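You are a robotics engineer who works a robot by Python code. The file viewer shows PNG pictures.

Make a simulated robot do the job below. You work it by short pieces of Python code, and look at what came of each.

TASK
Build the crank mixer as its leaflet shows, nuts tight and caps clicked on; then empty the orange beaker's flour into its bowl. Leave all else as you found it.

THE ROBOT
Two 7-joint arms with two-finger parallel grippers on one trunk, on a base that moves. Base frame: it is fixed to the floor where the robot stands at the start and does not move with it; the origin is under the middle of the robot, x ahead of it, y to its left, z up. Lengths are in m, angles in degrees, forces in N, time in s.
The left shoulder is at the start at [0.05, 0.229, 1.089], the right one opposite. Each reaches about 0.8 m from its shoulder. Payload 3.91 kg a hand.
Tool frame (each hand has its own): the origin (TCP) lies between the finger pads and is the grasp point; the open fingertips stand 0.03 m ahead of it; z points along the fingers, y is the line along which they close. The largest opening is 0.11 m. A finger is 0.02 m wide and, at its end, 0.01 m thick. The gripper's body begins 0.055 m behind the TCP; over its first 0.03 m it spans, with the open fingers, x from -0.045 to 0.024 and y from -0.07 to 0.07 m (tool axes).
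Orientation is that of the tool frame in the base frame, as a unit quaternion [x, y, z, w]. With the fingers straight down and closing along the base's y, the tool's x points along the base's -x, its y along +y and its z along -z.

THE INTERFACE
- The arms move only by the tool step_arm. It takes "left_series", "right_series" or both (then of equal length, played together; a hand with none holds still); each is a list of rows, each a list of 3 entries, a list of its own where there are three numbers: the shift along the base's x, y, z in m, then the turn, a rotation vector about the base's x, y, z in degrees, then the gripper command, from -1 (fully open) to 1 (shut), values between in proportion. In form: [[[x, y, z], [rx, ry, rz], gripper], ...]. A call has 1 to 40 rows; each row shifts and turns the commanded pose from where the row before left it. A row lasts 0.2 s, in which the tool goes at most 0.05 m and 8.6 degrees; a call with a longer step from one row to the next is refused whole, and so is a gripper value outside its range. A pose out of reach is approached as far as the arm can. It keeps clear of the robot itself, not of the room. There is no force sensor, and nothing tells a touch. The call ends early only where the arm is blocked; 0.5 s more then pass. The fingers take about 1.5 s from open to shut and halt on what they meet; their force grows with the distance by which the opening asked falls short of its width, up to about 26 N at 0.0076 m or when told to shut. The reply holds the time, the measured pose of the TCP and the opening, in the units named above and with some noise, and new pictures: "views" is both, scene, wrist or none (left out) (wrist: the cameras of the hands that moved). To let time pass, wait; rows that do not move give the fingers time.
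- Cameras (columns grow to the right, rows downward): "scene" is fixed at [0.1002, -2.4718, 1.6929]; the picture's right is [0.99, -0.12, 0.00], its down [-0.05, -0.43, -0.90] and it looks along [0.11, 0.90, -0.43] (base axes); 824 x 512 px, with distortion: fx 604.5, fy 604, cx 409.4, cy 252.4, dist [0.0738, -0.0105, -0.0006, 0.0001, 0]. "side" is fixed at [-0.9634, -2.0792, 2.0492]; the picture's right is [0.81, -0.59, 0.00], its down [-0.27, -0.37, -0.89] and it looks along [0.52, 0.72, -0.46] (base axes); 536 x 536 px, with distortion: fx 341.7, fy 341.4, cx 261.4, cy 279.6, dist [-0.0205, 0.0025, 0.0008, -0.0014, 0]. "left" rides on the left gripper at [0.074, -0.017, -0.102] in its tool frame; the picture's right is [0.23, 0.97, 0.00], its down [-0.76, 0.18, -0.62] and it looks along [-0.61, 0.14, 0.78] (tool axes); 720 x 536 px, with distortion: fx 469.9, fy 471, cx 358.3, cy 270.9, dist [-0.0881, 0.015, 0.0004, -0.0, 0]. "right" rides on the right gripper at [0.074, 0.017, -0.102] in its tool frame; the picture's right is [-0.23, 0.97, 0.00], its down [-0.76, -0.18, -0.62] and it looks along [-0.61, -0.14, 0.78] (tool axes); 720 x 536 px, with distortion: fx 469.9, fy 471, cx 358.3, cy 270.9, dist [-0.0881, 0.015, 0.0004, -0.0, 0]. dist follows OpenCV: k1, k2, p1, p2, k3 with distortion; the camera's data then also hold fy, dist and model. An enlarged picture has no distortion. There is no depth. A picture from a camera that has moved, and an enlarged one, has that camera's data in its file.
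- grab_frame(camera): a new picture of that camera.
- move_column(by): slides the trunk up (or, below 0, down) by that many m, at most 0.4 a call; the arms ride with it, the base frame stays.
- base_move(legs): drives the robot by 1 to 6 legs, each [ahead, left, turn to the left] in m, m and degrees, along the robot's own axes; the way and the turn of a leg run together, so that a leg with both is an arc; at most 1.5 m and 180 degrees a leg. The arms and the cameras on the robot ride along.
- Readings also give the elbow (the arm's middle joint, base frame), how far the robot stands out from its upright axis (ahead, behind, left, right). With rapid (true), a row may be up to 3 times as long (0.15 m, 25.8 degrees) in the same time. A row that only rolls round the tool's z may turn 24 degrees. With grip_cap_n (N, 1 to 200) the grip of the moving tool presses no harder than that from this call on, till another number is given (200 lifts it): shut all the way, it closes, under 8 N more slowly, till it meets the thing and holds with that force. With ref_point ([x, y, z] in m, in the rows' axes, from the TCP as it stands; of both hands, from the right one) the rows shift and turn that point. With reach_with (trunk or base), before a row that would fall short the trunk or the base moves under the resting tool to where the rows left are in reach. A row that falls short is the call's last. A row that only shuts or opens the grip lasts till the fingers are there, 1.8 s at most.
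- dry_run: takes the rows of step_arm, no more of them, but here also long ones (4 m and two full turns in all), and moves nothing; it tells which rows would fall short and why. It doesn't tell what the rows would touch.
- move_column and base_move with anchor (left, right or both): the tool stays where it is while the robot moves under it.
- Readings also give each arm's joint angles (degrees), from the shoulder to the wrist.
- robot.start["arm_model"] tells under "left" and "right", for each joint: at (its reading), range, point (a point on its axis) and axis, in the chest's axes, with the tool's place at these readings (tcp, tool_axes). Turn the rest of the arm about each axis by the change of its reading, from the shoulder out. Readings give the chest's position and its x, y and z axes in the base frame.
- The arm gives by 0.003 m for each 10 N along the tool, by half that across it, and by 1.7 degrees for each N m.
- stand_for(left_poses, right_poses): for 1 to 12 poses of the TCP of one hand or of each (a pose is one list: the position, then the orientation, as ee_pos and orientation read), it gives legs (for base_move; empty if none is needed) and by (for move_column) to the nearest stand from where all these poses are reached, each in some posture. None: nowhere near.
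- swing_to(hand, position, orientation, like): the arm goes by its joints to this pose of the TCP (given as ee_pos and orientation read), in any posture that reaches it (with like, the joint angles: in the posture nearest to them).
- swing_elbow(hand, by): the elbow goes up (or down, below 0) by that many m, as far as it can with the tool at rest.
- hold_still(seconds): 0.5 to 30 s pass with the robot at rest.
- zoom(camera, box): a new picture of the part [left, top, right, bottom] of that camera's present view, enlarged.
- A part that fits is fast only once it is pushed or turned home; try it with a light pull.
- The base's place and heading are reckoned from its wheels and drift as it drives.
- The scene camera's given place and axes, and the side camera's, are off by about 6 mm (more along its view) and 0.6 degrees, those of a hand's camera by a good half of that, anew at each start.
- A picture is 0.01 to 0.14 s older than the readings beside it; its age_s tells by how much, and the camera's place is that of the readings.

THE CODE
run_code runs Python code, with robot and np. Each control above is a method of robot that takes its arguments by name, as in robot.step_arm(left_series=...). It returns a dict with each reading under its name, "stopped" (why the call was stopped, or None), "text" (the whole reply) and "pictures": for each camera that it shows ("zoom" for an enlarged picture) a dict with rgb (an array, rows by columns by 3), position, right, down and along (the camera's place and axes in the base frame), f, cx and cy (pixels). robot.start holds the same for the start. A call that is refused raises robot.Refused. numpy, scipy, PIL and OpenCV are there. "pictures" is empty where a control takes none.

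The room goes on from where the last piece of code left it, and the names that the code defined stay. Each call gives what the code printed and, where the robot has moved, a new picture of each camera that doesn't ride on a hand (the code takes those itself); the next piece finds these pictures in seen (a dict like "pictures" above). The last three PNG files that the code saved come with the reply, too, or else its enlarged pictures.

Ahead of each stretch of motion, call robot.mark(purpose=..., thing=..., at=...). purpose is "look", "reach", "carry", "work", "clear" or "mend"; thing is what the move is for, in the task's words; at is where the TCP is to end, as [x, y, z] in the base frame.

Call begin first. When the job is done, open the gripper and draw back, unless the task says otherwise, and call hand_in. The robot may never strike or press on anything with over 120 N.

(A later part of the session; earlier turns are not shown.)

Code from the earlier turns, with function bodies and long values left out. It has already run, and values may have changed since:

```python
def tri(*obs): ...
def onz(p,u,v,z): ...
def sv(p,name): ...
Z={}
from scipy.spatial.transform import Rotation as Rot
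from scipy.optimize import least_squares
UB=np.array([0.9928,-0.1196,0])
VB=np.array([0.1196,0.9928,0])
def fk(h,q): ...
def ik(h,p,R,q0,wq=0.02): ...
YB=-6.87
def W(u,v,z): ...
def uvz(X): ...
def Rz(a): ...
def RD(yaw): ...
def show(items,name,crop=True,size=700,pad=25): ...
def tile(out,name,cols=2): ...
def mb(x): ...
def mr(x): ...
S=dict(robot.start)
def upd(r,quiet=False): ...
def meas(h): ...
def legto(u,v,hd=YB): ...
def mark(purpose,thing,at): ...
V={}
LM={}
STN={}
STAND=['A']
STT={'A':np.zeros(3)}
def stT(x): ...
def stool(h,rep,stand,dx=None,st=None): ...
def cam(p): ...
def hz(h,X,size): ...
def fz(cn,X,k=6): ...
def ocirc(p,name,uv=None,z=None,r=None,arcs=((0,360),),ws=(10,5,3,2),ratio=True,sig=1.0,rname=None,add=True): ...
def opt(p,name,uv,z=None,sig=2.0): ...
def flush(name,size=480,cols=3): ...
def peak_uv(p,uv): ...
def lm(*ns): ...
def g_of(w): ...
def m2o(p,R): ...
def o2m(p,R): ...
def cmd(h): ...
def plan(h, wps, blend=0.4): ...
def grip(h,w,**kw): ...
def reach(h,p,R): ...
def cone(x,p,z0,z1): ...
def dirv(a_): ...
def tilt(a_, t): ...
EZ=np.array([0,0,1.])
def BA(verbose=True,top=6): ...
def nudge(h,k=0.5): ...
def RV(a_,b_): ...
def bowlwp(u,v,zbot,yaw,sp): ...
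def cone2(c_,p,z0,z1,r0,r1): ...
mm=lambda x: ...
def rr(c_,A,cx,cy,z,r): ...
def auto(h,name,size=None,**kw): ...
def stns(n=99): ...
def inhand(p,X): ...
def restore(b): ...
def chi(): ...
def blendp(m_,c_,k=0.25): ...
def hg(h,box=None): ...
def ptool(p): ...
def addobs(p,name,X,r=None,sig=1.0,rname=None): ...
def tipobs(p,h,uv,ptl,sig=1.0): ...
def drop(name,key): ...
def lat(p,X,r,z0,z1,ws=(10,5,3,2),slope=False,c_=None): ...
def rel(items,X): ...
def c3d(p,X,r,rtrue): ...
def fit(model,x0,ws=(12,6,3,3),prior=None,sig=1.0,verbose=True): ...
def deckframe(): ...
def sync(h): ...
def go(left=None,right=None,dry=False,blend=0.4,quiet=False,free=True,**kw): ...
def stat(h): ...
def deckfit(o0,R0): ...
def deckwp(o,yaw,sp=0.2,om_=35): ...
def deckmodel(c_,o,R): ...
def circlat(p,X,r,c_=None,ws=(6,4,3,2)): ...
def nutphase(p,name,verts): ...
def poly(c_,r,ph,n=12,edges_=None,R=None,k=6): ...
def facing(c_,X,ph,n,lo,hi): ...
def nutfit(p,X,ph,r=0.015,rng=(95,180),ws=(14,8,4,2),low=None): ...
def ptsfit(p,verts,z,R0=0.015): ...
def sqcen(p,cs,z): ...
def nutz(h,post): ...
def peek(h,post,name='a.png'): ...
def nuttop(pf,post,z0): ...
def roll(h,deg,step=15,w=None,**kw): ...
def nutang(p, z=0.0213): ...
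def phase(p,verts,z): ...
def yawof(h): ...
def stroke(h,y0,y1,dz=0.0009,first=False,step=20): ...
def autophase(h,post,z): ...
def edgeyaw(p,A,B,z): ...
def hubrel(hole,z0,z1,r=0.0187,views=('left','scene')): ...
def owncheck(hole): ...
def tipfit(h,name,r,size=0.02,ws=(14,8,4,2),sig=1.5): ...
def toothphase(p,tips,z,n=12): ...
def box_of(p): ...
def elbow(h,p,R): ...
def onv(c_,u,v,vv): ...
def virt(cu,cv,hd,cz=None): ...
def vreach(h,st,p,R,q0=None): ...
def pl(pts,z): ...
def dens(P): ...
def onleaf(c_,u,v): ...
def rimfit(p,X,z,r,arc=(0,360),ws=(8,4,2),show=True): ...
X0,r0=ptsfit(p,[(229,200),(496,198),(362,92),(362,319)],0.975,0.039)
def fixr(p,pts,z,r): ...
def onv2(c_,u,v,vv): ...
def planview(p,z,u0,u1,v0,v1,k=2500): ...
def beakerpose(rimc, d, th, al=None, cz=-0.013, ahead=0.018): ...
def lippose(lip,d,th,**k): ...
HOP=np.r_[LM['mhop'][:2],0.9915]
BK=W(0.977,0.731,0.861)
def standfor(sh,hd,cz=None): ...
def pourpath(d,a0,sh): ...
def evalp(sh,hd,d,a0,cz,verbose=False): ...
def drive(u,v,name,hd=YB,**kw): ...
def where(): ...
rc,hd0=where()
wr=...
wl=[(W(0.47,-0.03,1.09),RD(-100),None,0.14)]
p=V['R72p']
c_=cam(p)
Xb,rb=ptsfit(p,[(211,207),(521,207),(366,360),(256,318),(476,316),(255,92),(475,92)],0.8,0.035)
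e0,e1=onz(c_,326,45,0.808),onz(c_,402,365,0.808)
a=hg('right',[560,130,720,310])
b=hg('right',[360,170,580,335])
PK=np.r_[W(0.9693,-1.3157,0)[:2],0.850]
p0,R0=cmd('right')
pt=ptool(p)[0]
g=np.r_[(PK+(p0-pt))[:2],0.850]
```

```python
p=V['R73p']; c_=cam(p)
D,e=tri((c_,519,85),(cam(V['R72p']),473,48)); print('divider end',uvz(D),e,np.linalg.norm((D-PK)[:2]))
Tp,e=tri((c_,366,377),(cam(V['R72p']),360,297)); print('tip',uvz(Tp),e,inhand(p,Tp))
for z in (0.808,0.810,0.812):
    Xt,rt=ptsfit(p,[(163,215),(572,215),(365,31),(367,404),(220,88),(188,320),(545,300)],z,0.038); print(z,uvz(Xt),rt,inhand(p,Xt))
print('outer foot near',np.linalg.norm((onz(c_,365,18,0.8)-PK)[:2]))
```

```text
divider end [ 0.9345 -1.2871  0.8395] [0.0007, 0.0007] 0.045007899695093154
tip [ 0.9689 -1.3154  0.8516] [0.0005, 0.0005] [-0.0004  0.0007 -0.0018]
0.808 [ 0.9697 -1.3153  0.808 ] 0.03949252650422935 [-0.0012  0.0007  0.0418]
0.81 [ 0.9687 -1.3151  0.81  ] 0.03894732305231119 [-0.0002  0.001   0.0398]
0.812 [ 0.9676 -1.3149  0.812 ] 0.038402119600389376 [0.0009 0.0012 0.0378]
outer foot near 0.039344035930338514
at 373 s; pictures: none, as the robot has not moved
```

```python
rc,hd0=where(); FS=(0.410,0.053,-42.0)
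def pre(p,R,fs=FS):
    # pose now that the drive to stand fs turns into (p,R)
    Q=Rz(hd0-fs[2]); return Q@(p-W(fs[0],fs[1],0))+W(rc[0],rc[1],0),Q@R
grip('right',0.0)
V['R74p']=hz('right',np.r_[g[:2],0.82],0.095)
p0,R0=cmd('right')
tp,tR=pre(np.r_[LM['mhop'][:2],1.095],RD(0.5)); print(uvz(tp))
mark('carry','pink part',np.r_[LM['mhop'][:2],1.095])
wr=[(p0+0.075*EZ+0.003*UB,None,None,0.10),(W(0.97,-1.15,1.03),RD(15),None),(W(0.94,-0.80,1.09),RD(55),None),(tp,tR,None)]
r=go(right=wr)
V['R75p']=hz('right',cmd('right')[0]-0.03*EZ,0.095)
tile([V['R74p'],V['R75p']],'t.png')
lp,lR=cmd('left'); Q=Rz(FS[2]-hd0); print('left after',uvz(Q@(lp-W(rc[0],rc[1],0))+W(FS[0],FS[1],0)))
```

```text
right t 373.6 uvz [ 0.9683 -1.3159  0.8497] err mm [-0.4  0.  -0.2] rot [-0.02  0.02 -0.05] w 0.0116 q [103, 116, -126, 65, 95, -66, -12] cz 1.2006
[ 0.8474 -0.5204  1.095 ]
right t 379.2 uvz [ 0.8448 -0.5207  1.0934] err mm [-2.6 -0.3 -1.6] rot [-0.25 -0.05  0.05] w 0.0115 q [96, 16, -83, 81, 94, -99, 22] cz 1.2032
left after [0.9529 0.1116 1.0902]
at 379 s; pictures: scene, side, t.png
```

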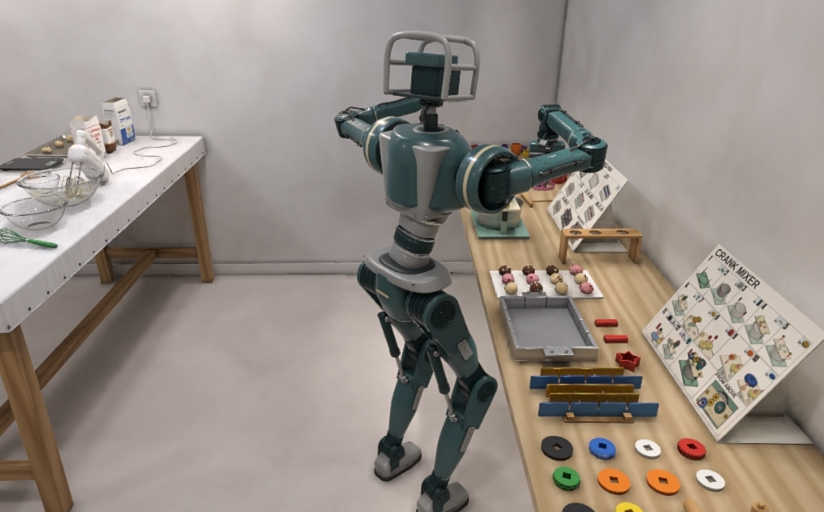

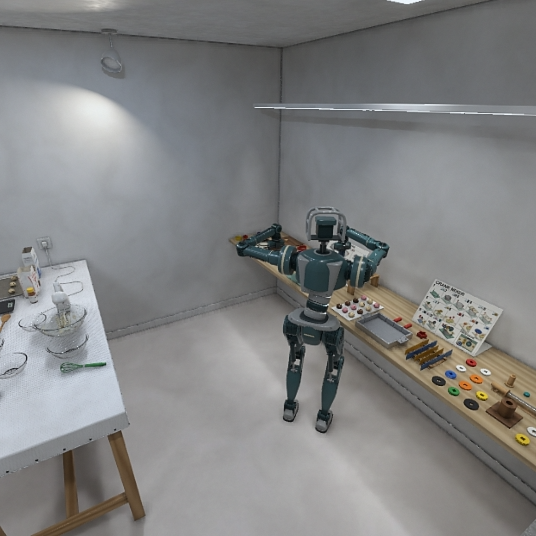

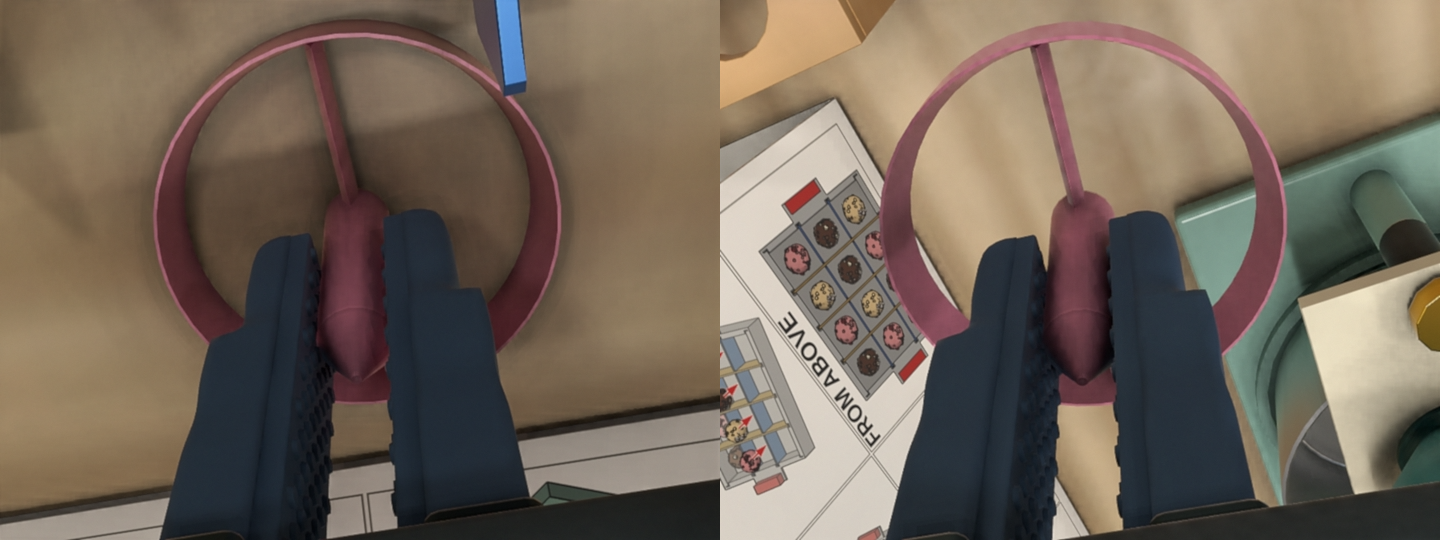

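```python
def pourpath(d,a0,sh=None):
    P=[beakerpose(BK+0.10*EZ,a0,0),beakerpose(BK,a0,0),beakerpose(BK+0.11*EZ,a0,0),beakerpose(W(1.05,0.50,1.06),42,0),beakerpose(W(1.07,0.20,1.08),15,0),beakerpose(W(0.96,-0.08,1.08),0,0),beakerpose(W(0.82,-0.24,1.08),d-12,15)]
    for th,back,z in ((40,0.026,1.045),(60,0.024,1.018),(90,0.022,1.01),(110,0.022,1.01),(130,0.022,1.01)):
        P.append(lippose(np.r_[(HOP-back*dirv(d))[:2],z],d,th))
    return P
def evalq(fs,d,a0,cz=1.20):
    st=virt(*fs,cz); q=np.array(S['left_joint angles']); c_,Rc=st
    for p,R in pourpath(d,a0):
        q,e=ik('left',Rc.T@(p-c_),Rc.T@R,q,wq=0.05); J=fk('left',q)[2]
        print(np.round(q).astype(int),round(e,1),round(np.linalg.norm(J[5]-J[1]),3),'elbow',np.round(uvz(c_+Rc@J[3]),2),'wrist',np.round(uvz(c_+Rc@J[5]),2))
evalq(FS,20,57)
def drypath(h,poses,g=0):
    p,R=m2o(*cmd(h)); rows=[]
    for pp,RR in poses:
        pp,RR=m2o(pp,RR); rows.append([(pp-p).tolist(),np.degrees(Rot.from_matrix(RR@R.T).as_rotvec()).tolist(),g]); p,R=pp,RR
    print(robot.dry_run(**{h+'_series':rows})['text'])
drypath('left',[pre(*x) for x in [beakerpose(W(1.05,0.45,1.06),30,15)]+pourpath(20,57)])
```

```text
[  92  130 -110   70   54  -42 -118] 0.1 0.523 elbow [0.63 0.5  1.19] wrist [0.9  0.61 1.1 ]
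[ 111  127 -130   58   45  -34 -113] 0.0 0.552 elbow [0.65 0.49 1.13] wrist [0.9  0.61 1.  ]
[  96  131 -107   71   52  -46 -121] 0.0 0.521 elbow [0.63 0.5  1.17] wrist [0.9  0.61 1.11]
[  93  126  -92  106   47  -73 -110] 0.0 0.401 elbow [0.66 0.5  1.19] wrist [0.94 0.4  1.19]
[ 94  97 -91 122  47 -87 -97] 0.0 0.329 elbow [0.8  0.43 1.2 ] wrist [0.93 0.16 1.21]
[  93   48  -90  119   50 -106  -74] 0.1 0.344 elbow [0.91 0.2  1.21] wrist [ 0.81 -0.08  1.21]
[  93   10  -85   90   68 -114  -57] 0.1 0.461 elbow [0.85 0.01 1.22] wrist [ 0.71 -0.25  1.25]
[  87   -7  -74   66   77 -107  -47] 0.0 0.533 elbow [ 0.79 -0.06  1.19] wrist [ 0.68 -0.33  1.26]
[ 79   1 -66  70  83 -99 -51] 0.0 0.522 elbow [ 0.82 -0.02  1.15] wrist [ 0.76 -0.31  1.24]
[ 67   8 -52  68  96 -92 -63] 0.0 0.527 elbow [0.83 0.02 1.09] wrist [ 0.86 -0.27  1.19]
[ 60   8 -43  62 106 -92 -73] 0.0 0.543 elbow [0.82 0.03 1.06] wrist [ 0.91 -0.25  1.13]
[ 54   5 -35  53 117 -95 -82] 0.0 0.564 elbow [0.8  0.03 1.03] wrist [ 0.94 -0.24  1.06]
left hand would fall short: row 8, 9, 10, 11, 12 (row 8: the arm would meet the other arm; short by 0.05 m and 4.0 degrees; another posture of the arm reaches the last pose; with reach_with the robot looks for a place from which the rows are in reach)
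at 379 s; pictures: scene, side
```

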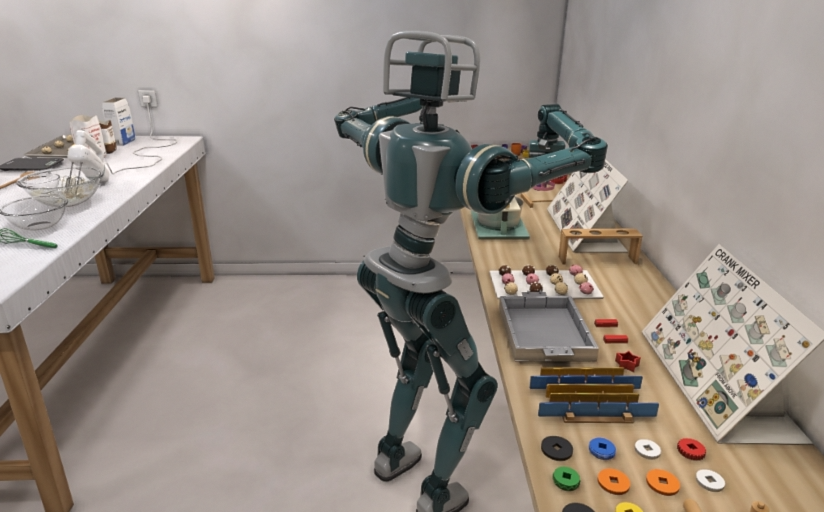

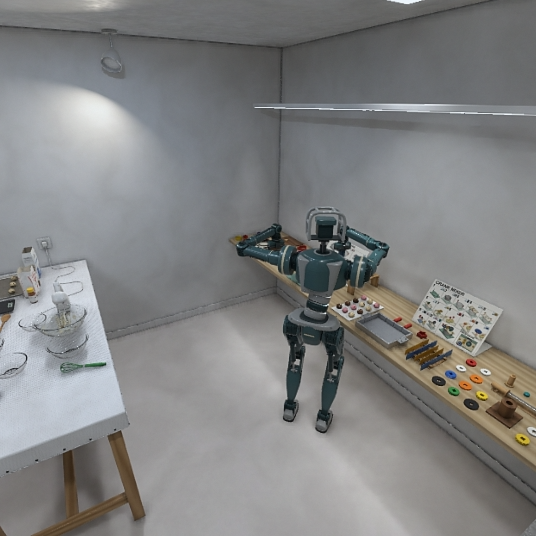

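```python
def rowsof(h,poses,g=0):
    p,R=m2o(*cmd(h)); rows=[]
    for pp,RR in poses:
        pp,RR=m2o(pp,RR); rows.append([(pp-p).tolist(),np.degrees(Rot.from_matrix(RR@R.T).as_rotvec()).tolist(),g]); p,R=pp,RR
    return rows
OBS=(W(0.70,-0.50,1.09),tilt(75,25)@RD(75))
for d in (10,20,30):
    L=rowsof('left',[pre(*x) for x in [beakerpose(W(1.05,0.45,1.06),30,15)]+pourpath(d,57)]); Rr=rowsof('right',[pre(*OBS)]*len(L),1)
    print(d,robot.dry_run(left_series=L,right_series=Rr)['text'])
```

```text
10 every row is in reach
20 every row is in reach
30 every row is in reach
at 379 s; pictures: scene, side
```

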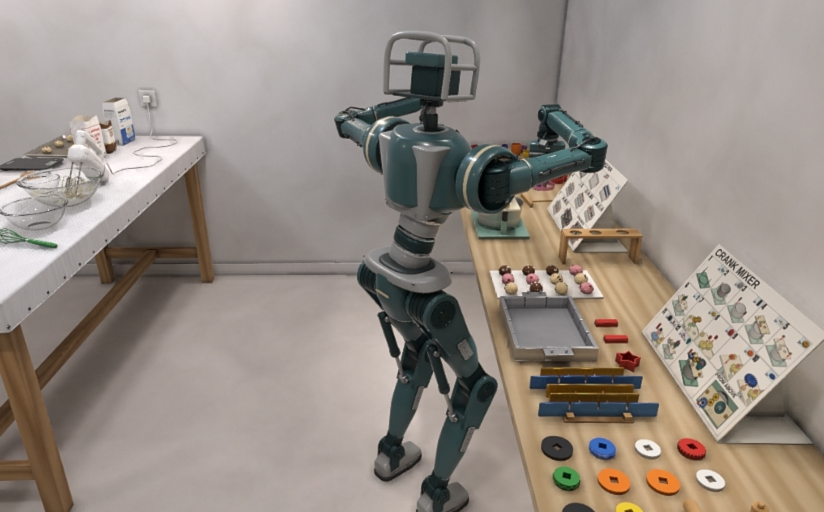

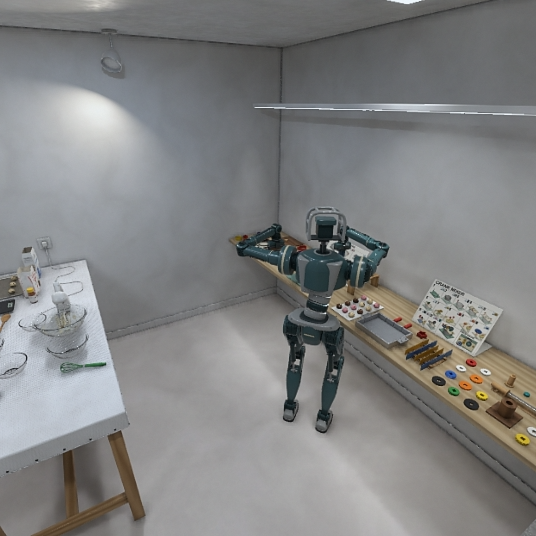

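```python
mark('carry','pink part',np.r_[LM['mhop'][:2],1.095])
r=drive(FS[0],FS[1],'G',hd=YB+FS[2]); print(where())
V['R76']=hg('right'); V['L76']=hg('left'); V['R76h']=hz('right',np.r_[LM['mhop'][:2],1.01],0.14)
tile([V['R76'],V['R76h'],V['L76']],'t.png')
```

```text
left t 387.6 uvz [0.9685 0.0867 1.09  ] err mm [0. 0. 0.] rot [0. 0. 0.] w 0.0899 q [88, 83, -73, 114, 96, -104, -108] cz 1.2024
right t 387.6 uvz [ 0.7506 -0.3181  1.0932] err mm [0. 0. 0.] rot [0. 0. 0.] w 0.0115 q [96, 16, -83, 81, 94, -99, 23] cz 1.2024
[0.4252, 0.007, -51.3] None
(array([0.43 , 0.061, 0.   ]), np.float64(-44.99245714179232))
at 388 s; pictures: scene, side, t.png
```

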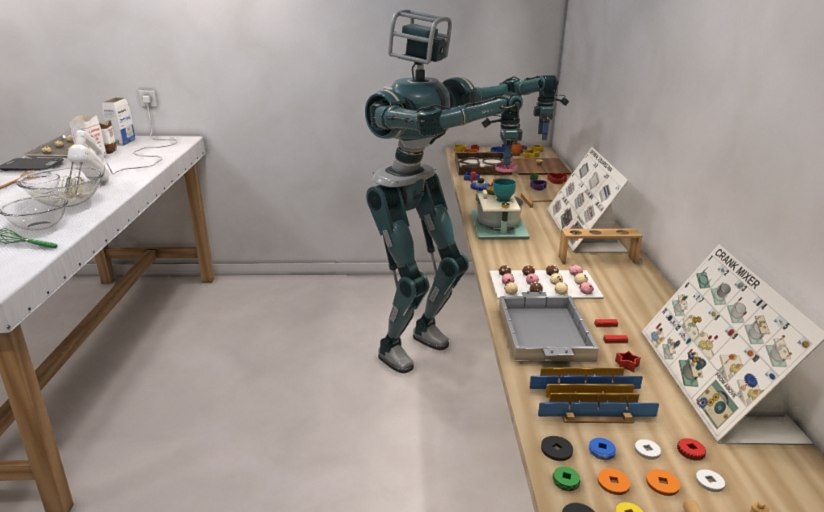

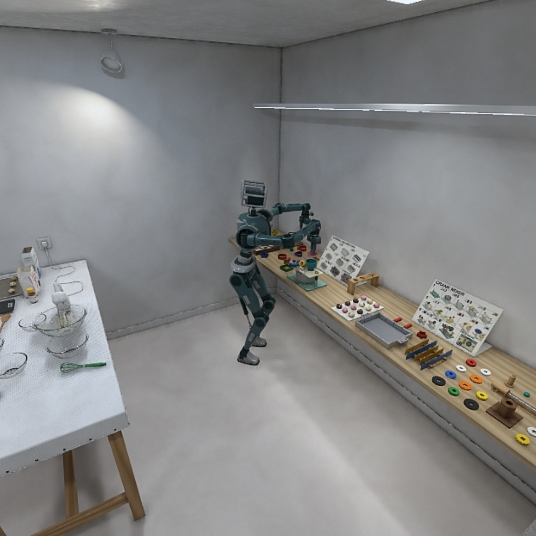

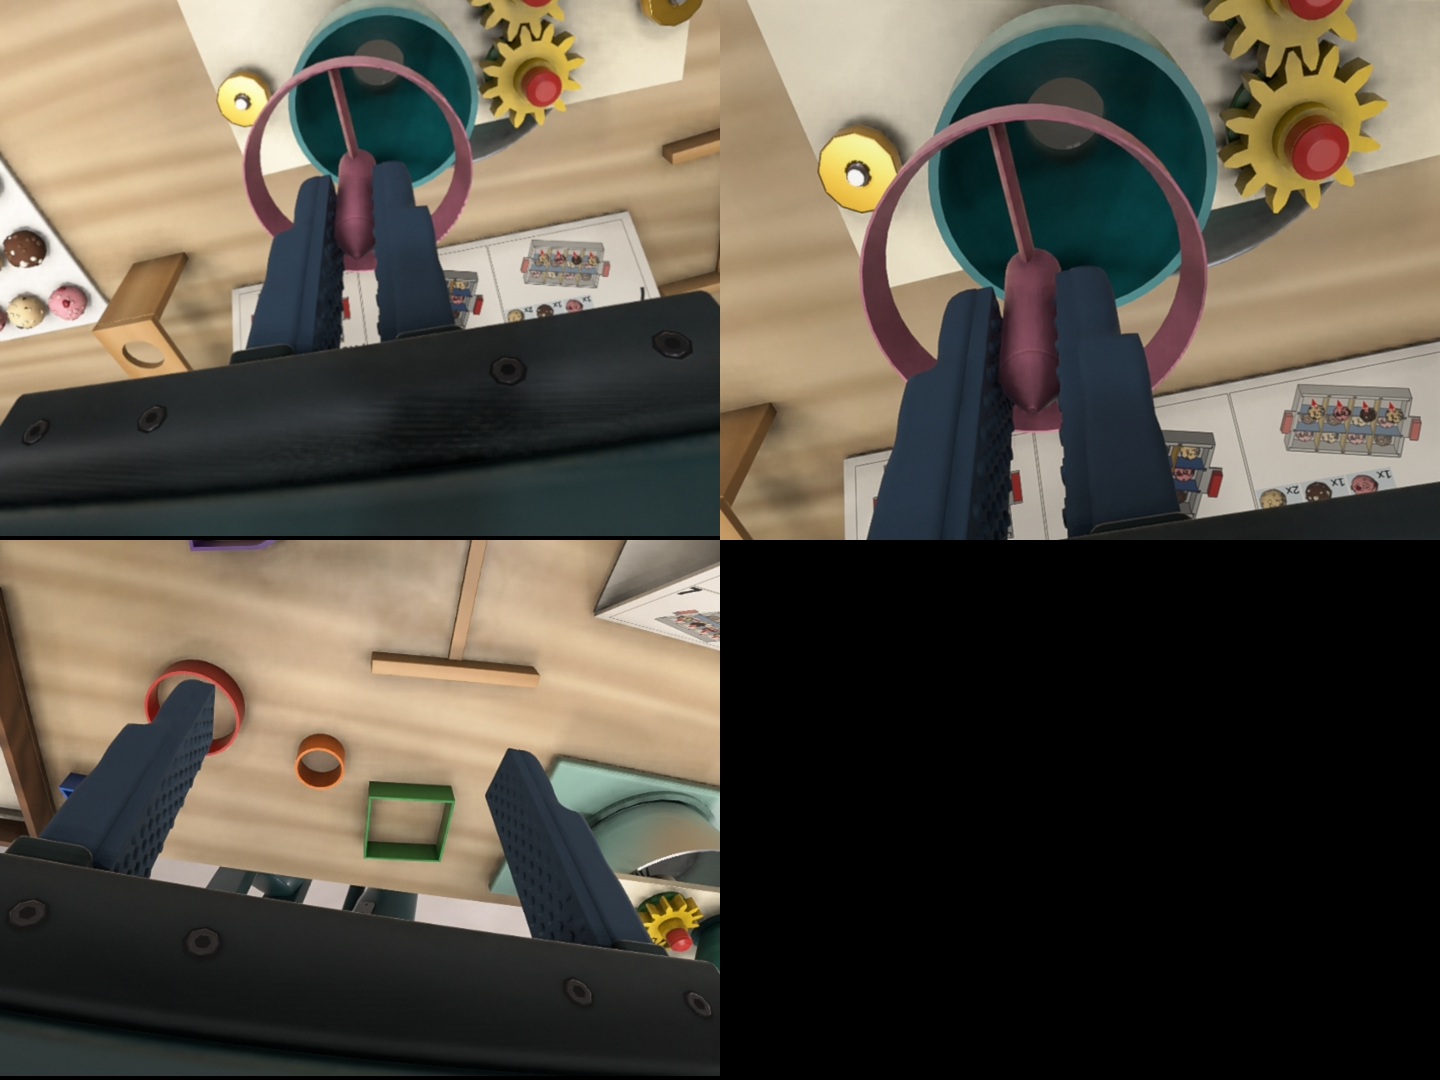

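```python
LM['capB']=np.r_[LM['tB'][:2],0.963]
opt(V['L31'],'capB',(467,354),sig=3); opt(V['L47z'],'capB',(636,429),sig=3); opt(V['R39c'],'capB',(77,366),sig=3); opt(V['L39c'],'capB',(680,376),sig=4)
a=V['R76h']; opt(a,'postR',(137,177),sig=1.5); opt(a,'capB',(602,155),sig=2)
V['L76c']=hg('left',[620,350,720,425]); sv(V['L76c'],'t.png')
BA(1); print(STT['G']); lm('capB','postR')
X0,r0=ptsfit(a,[(221,170),(483,165),(350,38),(420,280),(262,75),(440,72)],0.9915,0.039)
Hr,hr=rimfit(a,X0,0.9915,r0,arc=(-100,100),ws=(3,2)); print('hopper rim',uvz(Hr),hr)
pt=ptool(a)[0]; print(uvz(pt))
Xt,rt=ptsfit(a,[(140,270),(487,268),(315,116),(315,431),(165,355),(462,350)],pt[2]-0.0395,0.0385); print('ring',uvz(Xt),rt,inhand(a,Xt),(uvz(Xt)-uvz(Hr))*1000)
flush('f.png',size=600)
```

```text
Traceback (most recent call last):
  File "code194", line 3, in <module>
    opt(V['L31'],'capB',(467,354),sig=3); opt(V['L47z'],'capB',(636,429),sig=3); opt(V['R39c'],'capB',(77,366),sig=3); opt(V['L39c'],'capB',(680,376),sig=4)
    ~~~^^^^^^^^^^^^^^^^^^^^^^^^^^^^^^^^^
  File "code15", line 42, in opt
    X=onz(cam(p),uv[0],uv[1],LM[name][2] if z is None else z); addobs(p,name,X,None,sig); return X
                                                               ~~~~~~^^^^^^^^^^^^^^^^^^^
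  File "code39", line 24, in addobs
    OBS[:]=[o for o in OBS if not(o['key']==key and o['name']==name)]
                                  ~^^^^^^^
IndexError: only integers, slices (`:`), ellipsis (`...`), numpy.newaxis (`None`) and integer or boolean arrays are valid indices
at 388 s; pictures: none, as the robot has not moved
```

```python
OBS=[]
def BA(*a,**k): raise RuntimeError('observations lost: do not rerun')
a=V['R76h']
V['R76p']=hg('right',[200,65,290,132]); V['R76c']=hg('right',[495,55,585,122]); V['L76c']=hg('left',[630,360,720,427])
tile([V['R76p'],V['R76c'],V['L76c']],'t.png')
print(uvz(onz(cam(a),137,177,0.9379))-uvz(LM['postR']), uvz(onz(cam(a),602,155,0.963))-uvz(LM['capB']))
```

```text
[-0.0058  0.0006  0.0003] [-0.0017 -0.002   0.    ]
at 388 s; pictures: t.png
```

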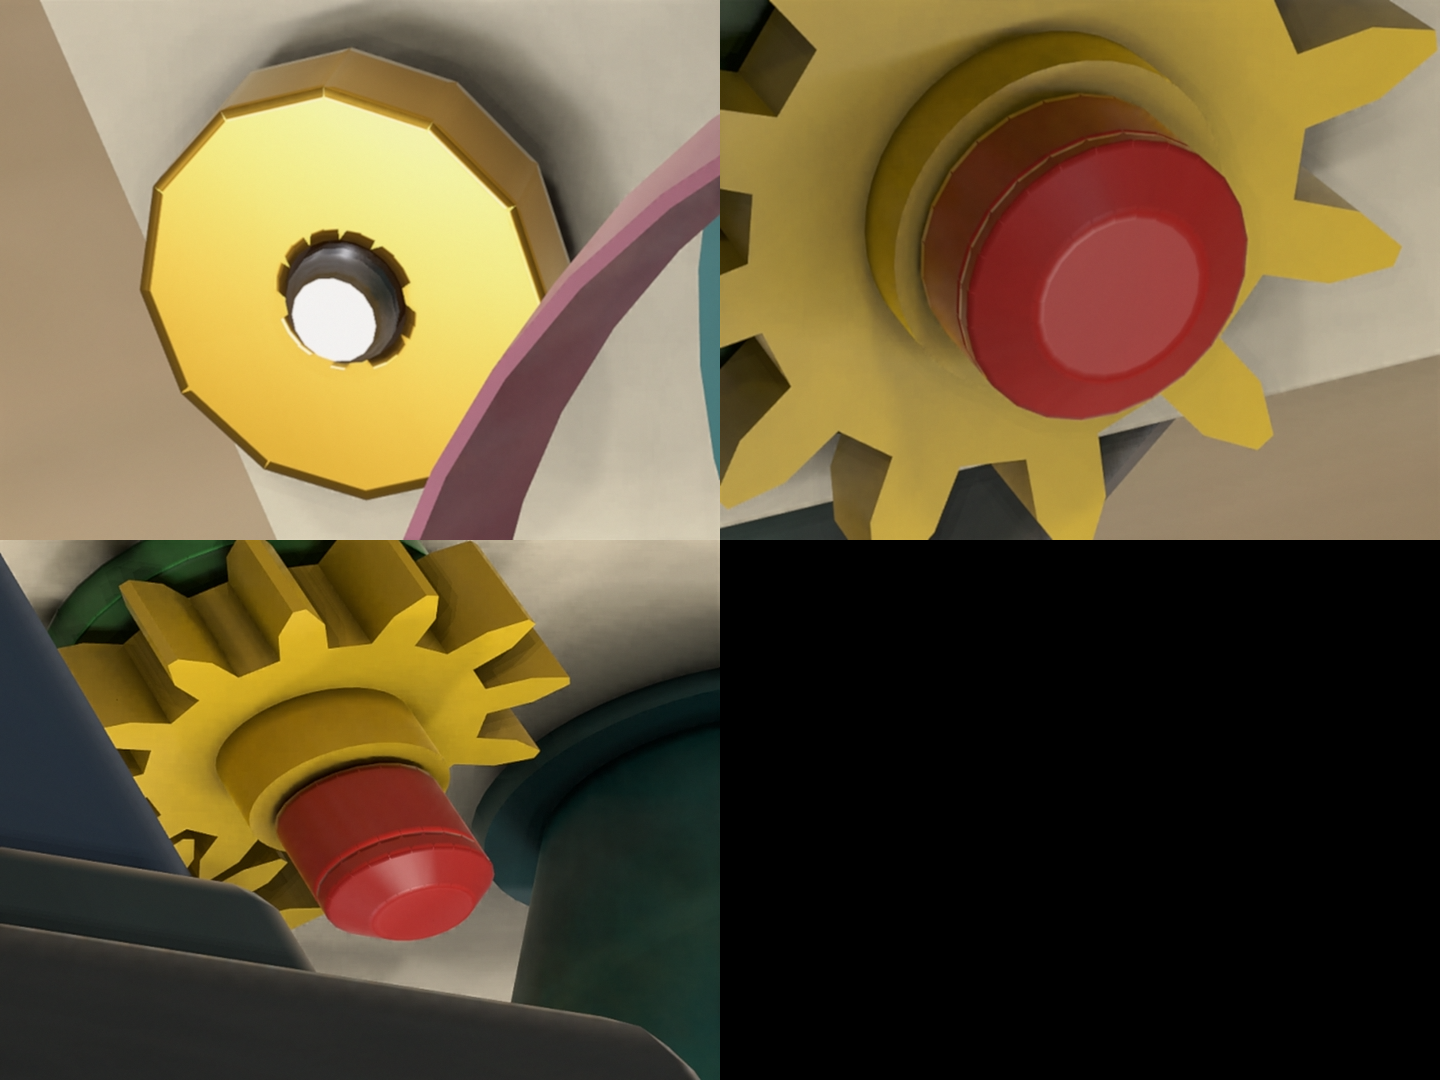

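```python
def regstand(items):
    def f(x):
        STT[STAND[0]]=x; return np.concatenate([(onz(cam(p),u,v,X[2])-X)[:2]*1000/s for p,(u,v),X,s in items])
    s=least_squares(f,STT[STAND[0]].copy(),diff_step=None,x_scale=1e-3); print(np.round(f(s.x),2),s.x)
old=STT['G'].copy()
for k in list(STN):
    if STN[k]['stand']=='G': del STN[k]
regstand([(V['R76p'],(334,321),LM['postR'],0.5),(V['R76c'],(400,298),LM['capB'],0.6),(V['L76c'],(423,370),LM['capB'],2.0)])
print(where())
c0=cam(V['R76']); 
print('deck far edge',[uvz(onz(c0,u,v,0.9195)) for u,v in ((250,170),(682,79))],'oat leaflet',[uvz(onz(c0,u,v,0.806)) for u,v in ((232,290),(629,212))])
a=V['R76h']
X0,r0=ptsfit(a,[(221,170),(483,165),(350,38),(420,280),(262,75),(440,72)],0.9915,0.039)
Hr,hr=rimfit(a,X0,0.9915,r0,arc=(-100,100),ws=(3,2)); print('hopper rim',uvz(Hr),hr)
pt=ptool(a)[0]; print(uvz(pt))
Xt,rt=ptsfit(a,[(140,270),(487,268),(315,116),(315,431),(165,355),(462,350)],pt[2]-0.0395,0.0385); print('ring',uvz(Xt),rt,inhand(a,Xt),(uvz(Xt)-uvz(Hr))*1000)
flush('f.png',size=600)
```

```text
[ 0.19  0.71  0.2  -0.69 -1.41 -0.52] [ 0.0029 -0.0109  0.0149]
(array([0.4246, 0.0536, 0.    ]), np.float64(-43.575144334980294))
deck far edge [array([ 0.7962, -0.401 ,  0.9195]), array([ 0.7988, -0.132 ,  0.9195])] oat leaflet [array([ 0.9732, -0.5166,  0.806 ]), array([ 0.9718, -0.0972,  0.806 ])]
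hopper rim [ 0.7535 -0.3066  0.9915] 0.03875002363928216
[ 0.7544 -0.3175  1.0932]
ring [ 0.7535 -0.3178  1.0537] 0.03835825975264168 [ 0.0007 -0.0004  0.0395] [ -0.0034 -11.2835  62.2016]
at 388 s; pictures: f.png
```

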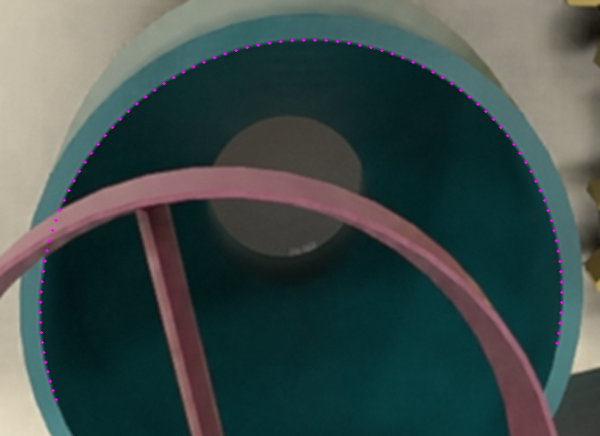

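```python
p0,R0=cmd('right'); d=Xt-Hr
p1=np.r_[(p0-d)[:2],1.0455]
mark('carry','pink part',p1)
r=go(right=[(p1+0.02*EZ,RD(0.5),None,0.08),(p1,None,None,0.04)],free=False)
V['R77h']=hz('right',np.r_[LM['mhop'][:2],0.998],0.095); Z['h7']=fz('scene',HOP,6)
tile([V['R77h'],Z['h7']],'t.png')
```

```text
right t 389.5 uvz [ 0.753  -0.3052  1.0442] err mm [-1.4  0.9 -1.3] rot [-0.06 -0.25 -0.21] w 0.0115 q [91, 17, -85, 84, 90, -95, 24] cz 1.2024
at 389 s; pictures: scene, side, t.png
```

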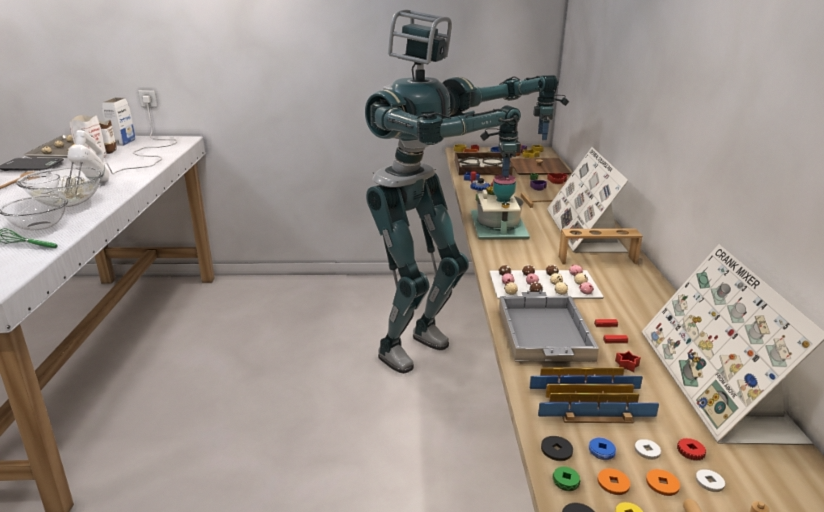

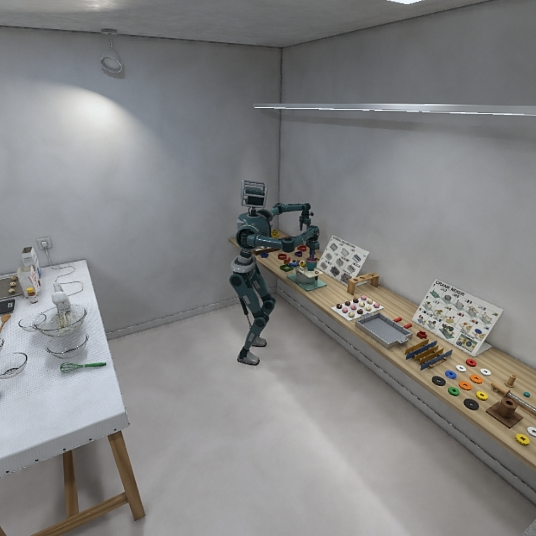

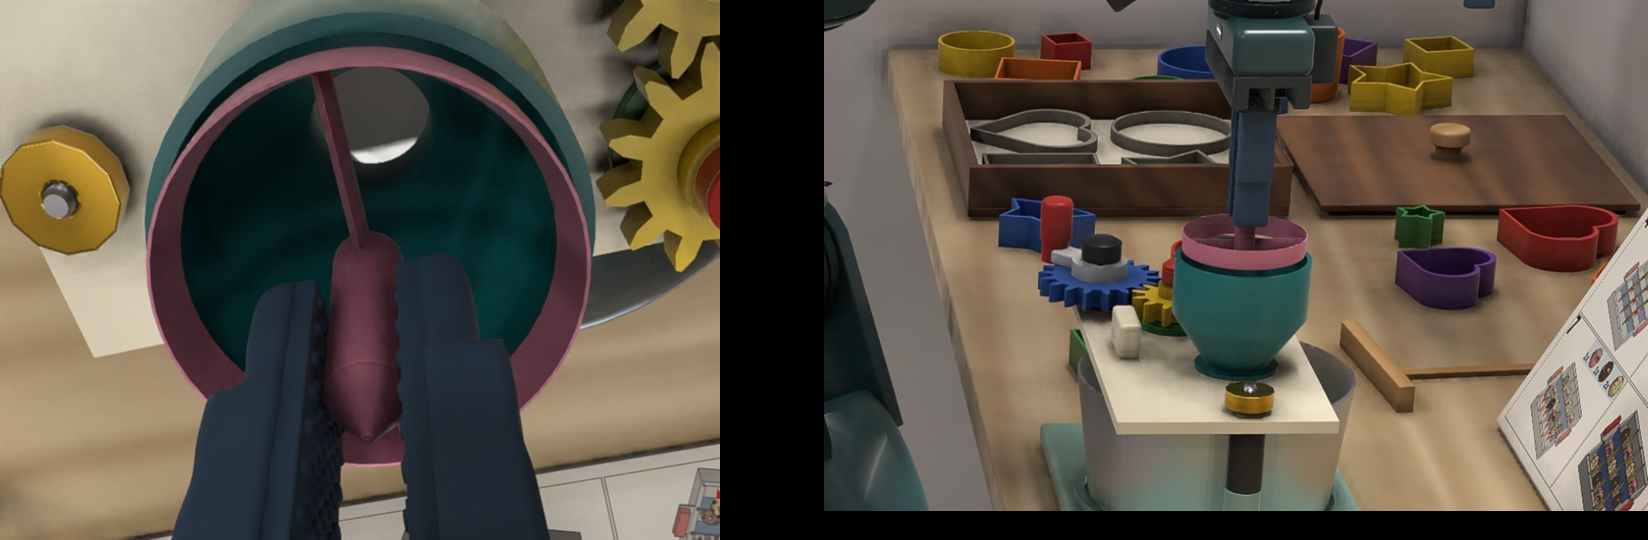

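```python
a=V['R77h']; pt=ptool(a)[0]; print(uvz(pt)); zr=0.991
Ho,ho=rimfit(a,Hr,zr,0.0422,arc=(-75,75),ws=(6,3,2)); print('hopper outer',uvz(Ho),ho)
Hi,hi=rimfit(a,Ho,zr,0.039,arc=(-58,58),ws=(4,3,2)); print('hopper inner',uvz(Hi),hi)
X0=np.r_[Hi[:2],0]
zb=pt[2]-0.0497
Xo,ro=ptsfit(a,[(365,46),(250,76),(480,76),(190,137),(545,140)],zb,0.0385); Xo,ro=rimfit(a,Xo,zb,ro,arc=(-50,50),ws=(4,3,2)); print('ring outer bottom',uvz(Xo),ro)
Xi,ri=ptsfit(a,[(180,255),(557,255),(195,180),(540,180),(210,340),(530,335)],zb,0.0344); Xi,ri=rimfit(a,Xi,zb,ri,arc=(60,115),ws=(3,2)) if False else (Xi,ri); print('ring inner bottom',uvz(Xi),ri)
for zt in (0.0395,0.0385,0.0375):
    Xt,rt=ptsfit(a,[(147,270),(592,268),(365,62),(370,465),(175,372),(562,370)],pt[2]-zt,0.0385); print(zt,'ring top',uvz(Xt),rt,inhand(a,Xt),(uvz(Xt)-uvz(Ho))*1000)
cs=cam(Z['h7']); print('scene: ring',(onv(cs,359,230,-0.307)+onv(cs,484,237,-0.307))/2,'hopper',(onv(cs,351,255,-0.307)+onv(cs,488,262,-0.307))/2)
flush('f.png',size=1000)
```

```text
[ 0.7541 -0.3059  1.0452]
hopper outer [ 0.7535 -0.3059  0.991 ] 0.042006011798123195
hopper inner [ 0.7533 -0.3059  0.991 ] 0.0388043341648065
ring outer bottom [ 0.753  -0.3061  0.9955] 0.03758534333935797
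ring inner bottom [ 0.7541 -0.3064  0.9955] 0.034487739652898856
0.0395 ring top [ 0.754  -0.3062  1.0057] 0.03893035313591237 [ 0.0001 -0.0003  0.0395] [ 0.5123 -0.2998 14.6843]
0.0385 ring top [ 0.7535 -0.3061  1.0067] 0.03865711443349708 [ 0.0006 -0.0001  0.0385] [-0.0053 -0.1827 15.6843]
0.0375 ring top [ 0.7529 -0.306   1.0077] 0.038383875731096286 [ 0.0012 -0.      0.0375] [-0.523  -0.0655 16.6843]
scene: ring [ 0.7543 -0.307   1.007 ] hopper [ 0.7542 -0.307   0.9909]
at 389 s; pictures: none, as the robot has not moved
```

```python
p0,R0=cmd('right'); p1=p0+0.0002*VB
mark('carry','pink part',p1-0.011*EZ)
r=go(right=[(p1-0.011*EZ,None,None,0.012)],free=False)
V['R78h']=hz('right',np.r_[LM['mhop'][:2],0.992],0.095); Z['h8']=fz('scene',HOP,6)
tile([V['R78h'],Z['h8']],'t.png')
```

```text
right t 391.4 uvz [ 0.7539 -0.3053  1.035 ] err mm [-0.6  0.6  0.5] rot [-0.19 -0.14 -0.2 ] w 0.0115 q [90, 17, -86, 84, 89, -94, 23] cz 1.2024
at 391 s; pictures: scene, side, t.png
```

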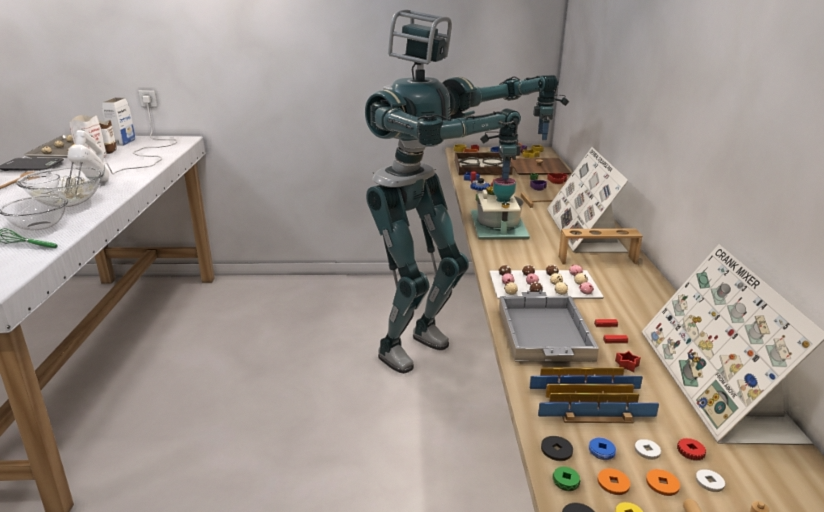

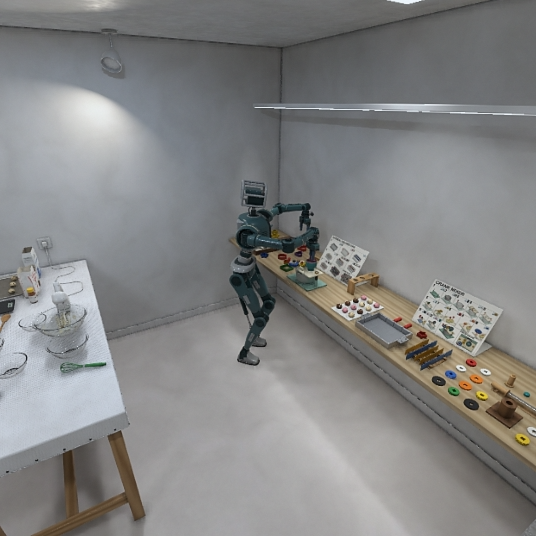

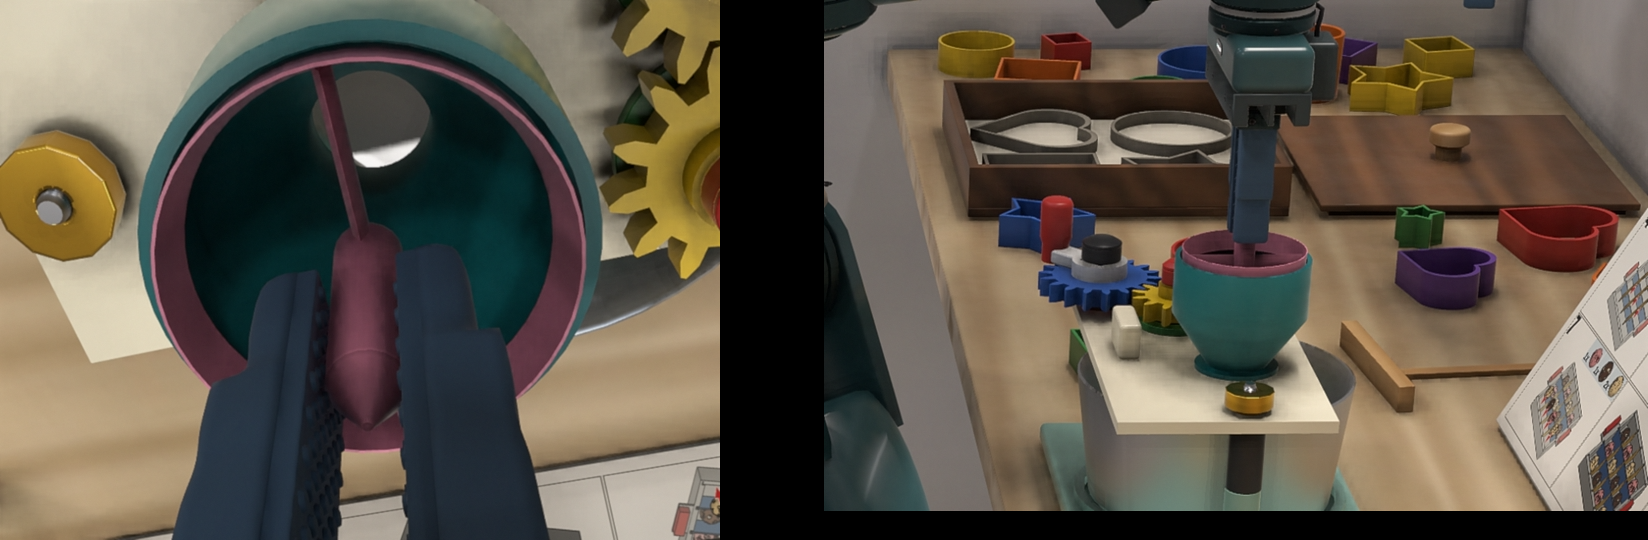

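```python
p0,R0=cmd('right')
mark('carry','pink part',p0-0.025*EZ)
r=go(right=[(p0-0.020*EZ,None,None,0.03),(p0-0.025*EZ,None,None,0.012)],blend=0.2,free=False)
V['R79h']=hz('right',np.r_[LM['mhop'][:2],0.98],0.10); Z['h9']=fz('scene',HOP,6)
tile([V['R79h'],Z['h9']],'t.png')
```

```text
right t 393.0 uvz [ 0.7533 -0.3063  1.0103] err mm [-1.1 -0.4  0.8] rot [-0.14 -0.17 -0.12] w 0.0115 q [87, 17, -87, 85, 87, -92, 24] cz 1.2024
at 393 s; pictures: scene, side, t.png
```

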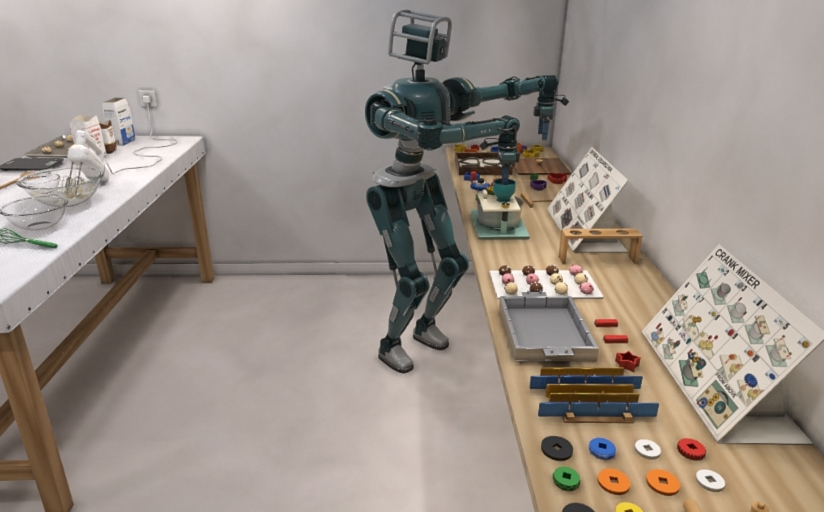

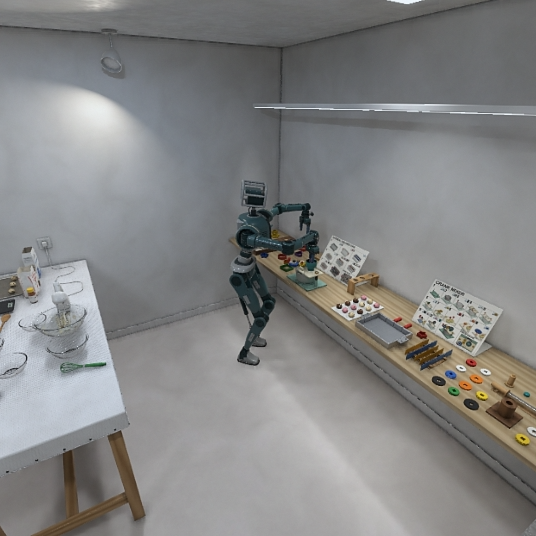

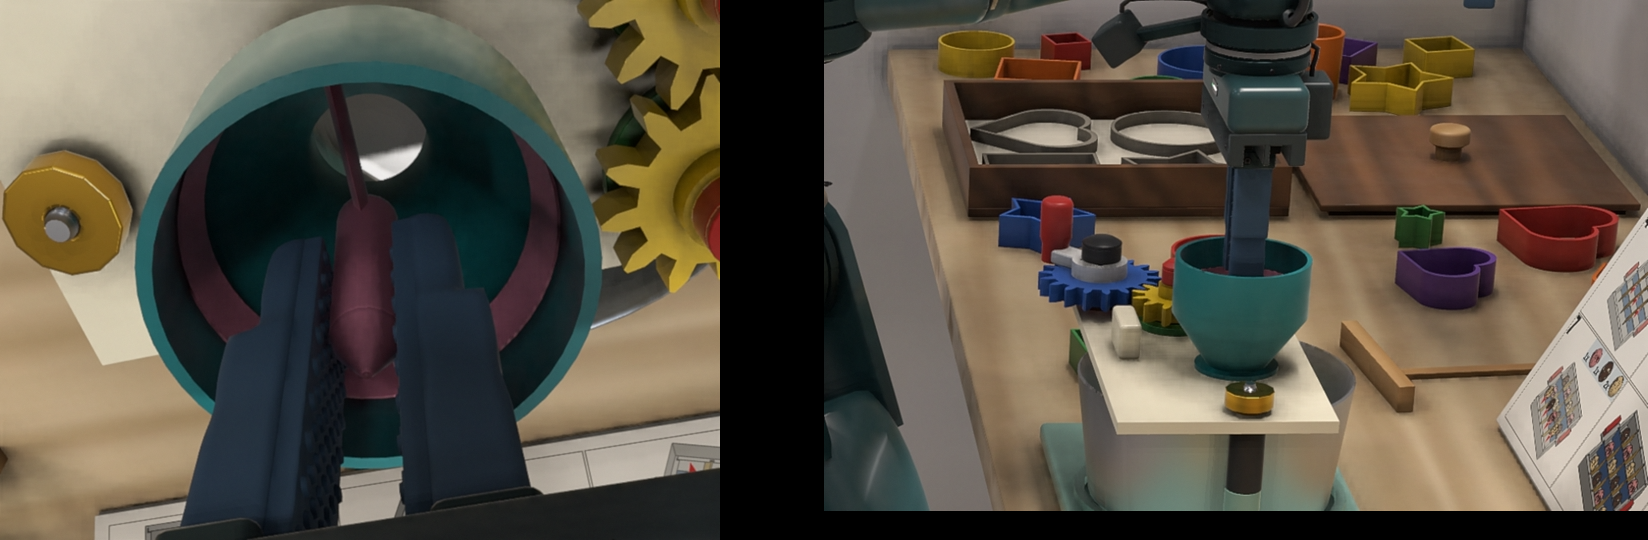

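```python
p0,R0=cmd('right')
WATCH=(W(0.696,-0.467,1.12),tilt(70,22)@RD(70))
mark('clear','pink part',WATCH[0])
grip('right',0.022)
V['R80h']=hz('right',np.r_[LM['mhop'][:2],0.98],0.10)
pg=beakerpose(BK+0.06*EZ-0.035*dirv(57),57,0)
wr=[(p0+0.06*EZ,None,None,0.10),(WATCH[0],WATCH[1],0.10,0.18)]
mid=beakerpose(W(1.04,0.45,1.05),30,22)
wl=[(mid[0],mid[1],0.08),(pg[0],pg[1],None,0.18)]
go(left=wl,right=wr,dry=True)
tile([V['R79h'],V['R80h']],'t.png')
```

```text
right t 393.5 uvz [ 0.7535 -0.3063  1.0102] err mm [-0.9 -0.4  0.7] rot [-0.15 -0.17 -0.13] w 0.0217 q [87, 17, -87, 85, 87, -92, 24] cz 1.2024
19 rows: every row is in reach
at 394 s; pictures: scene, side, t.png
```

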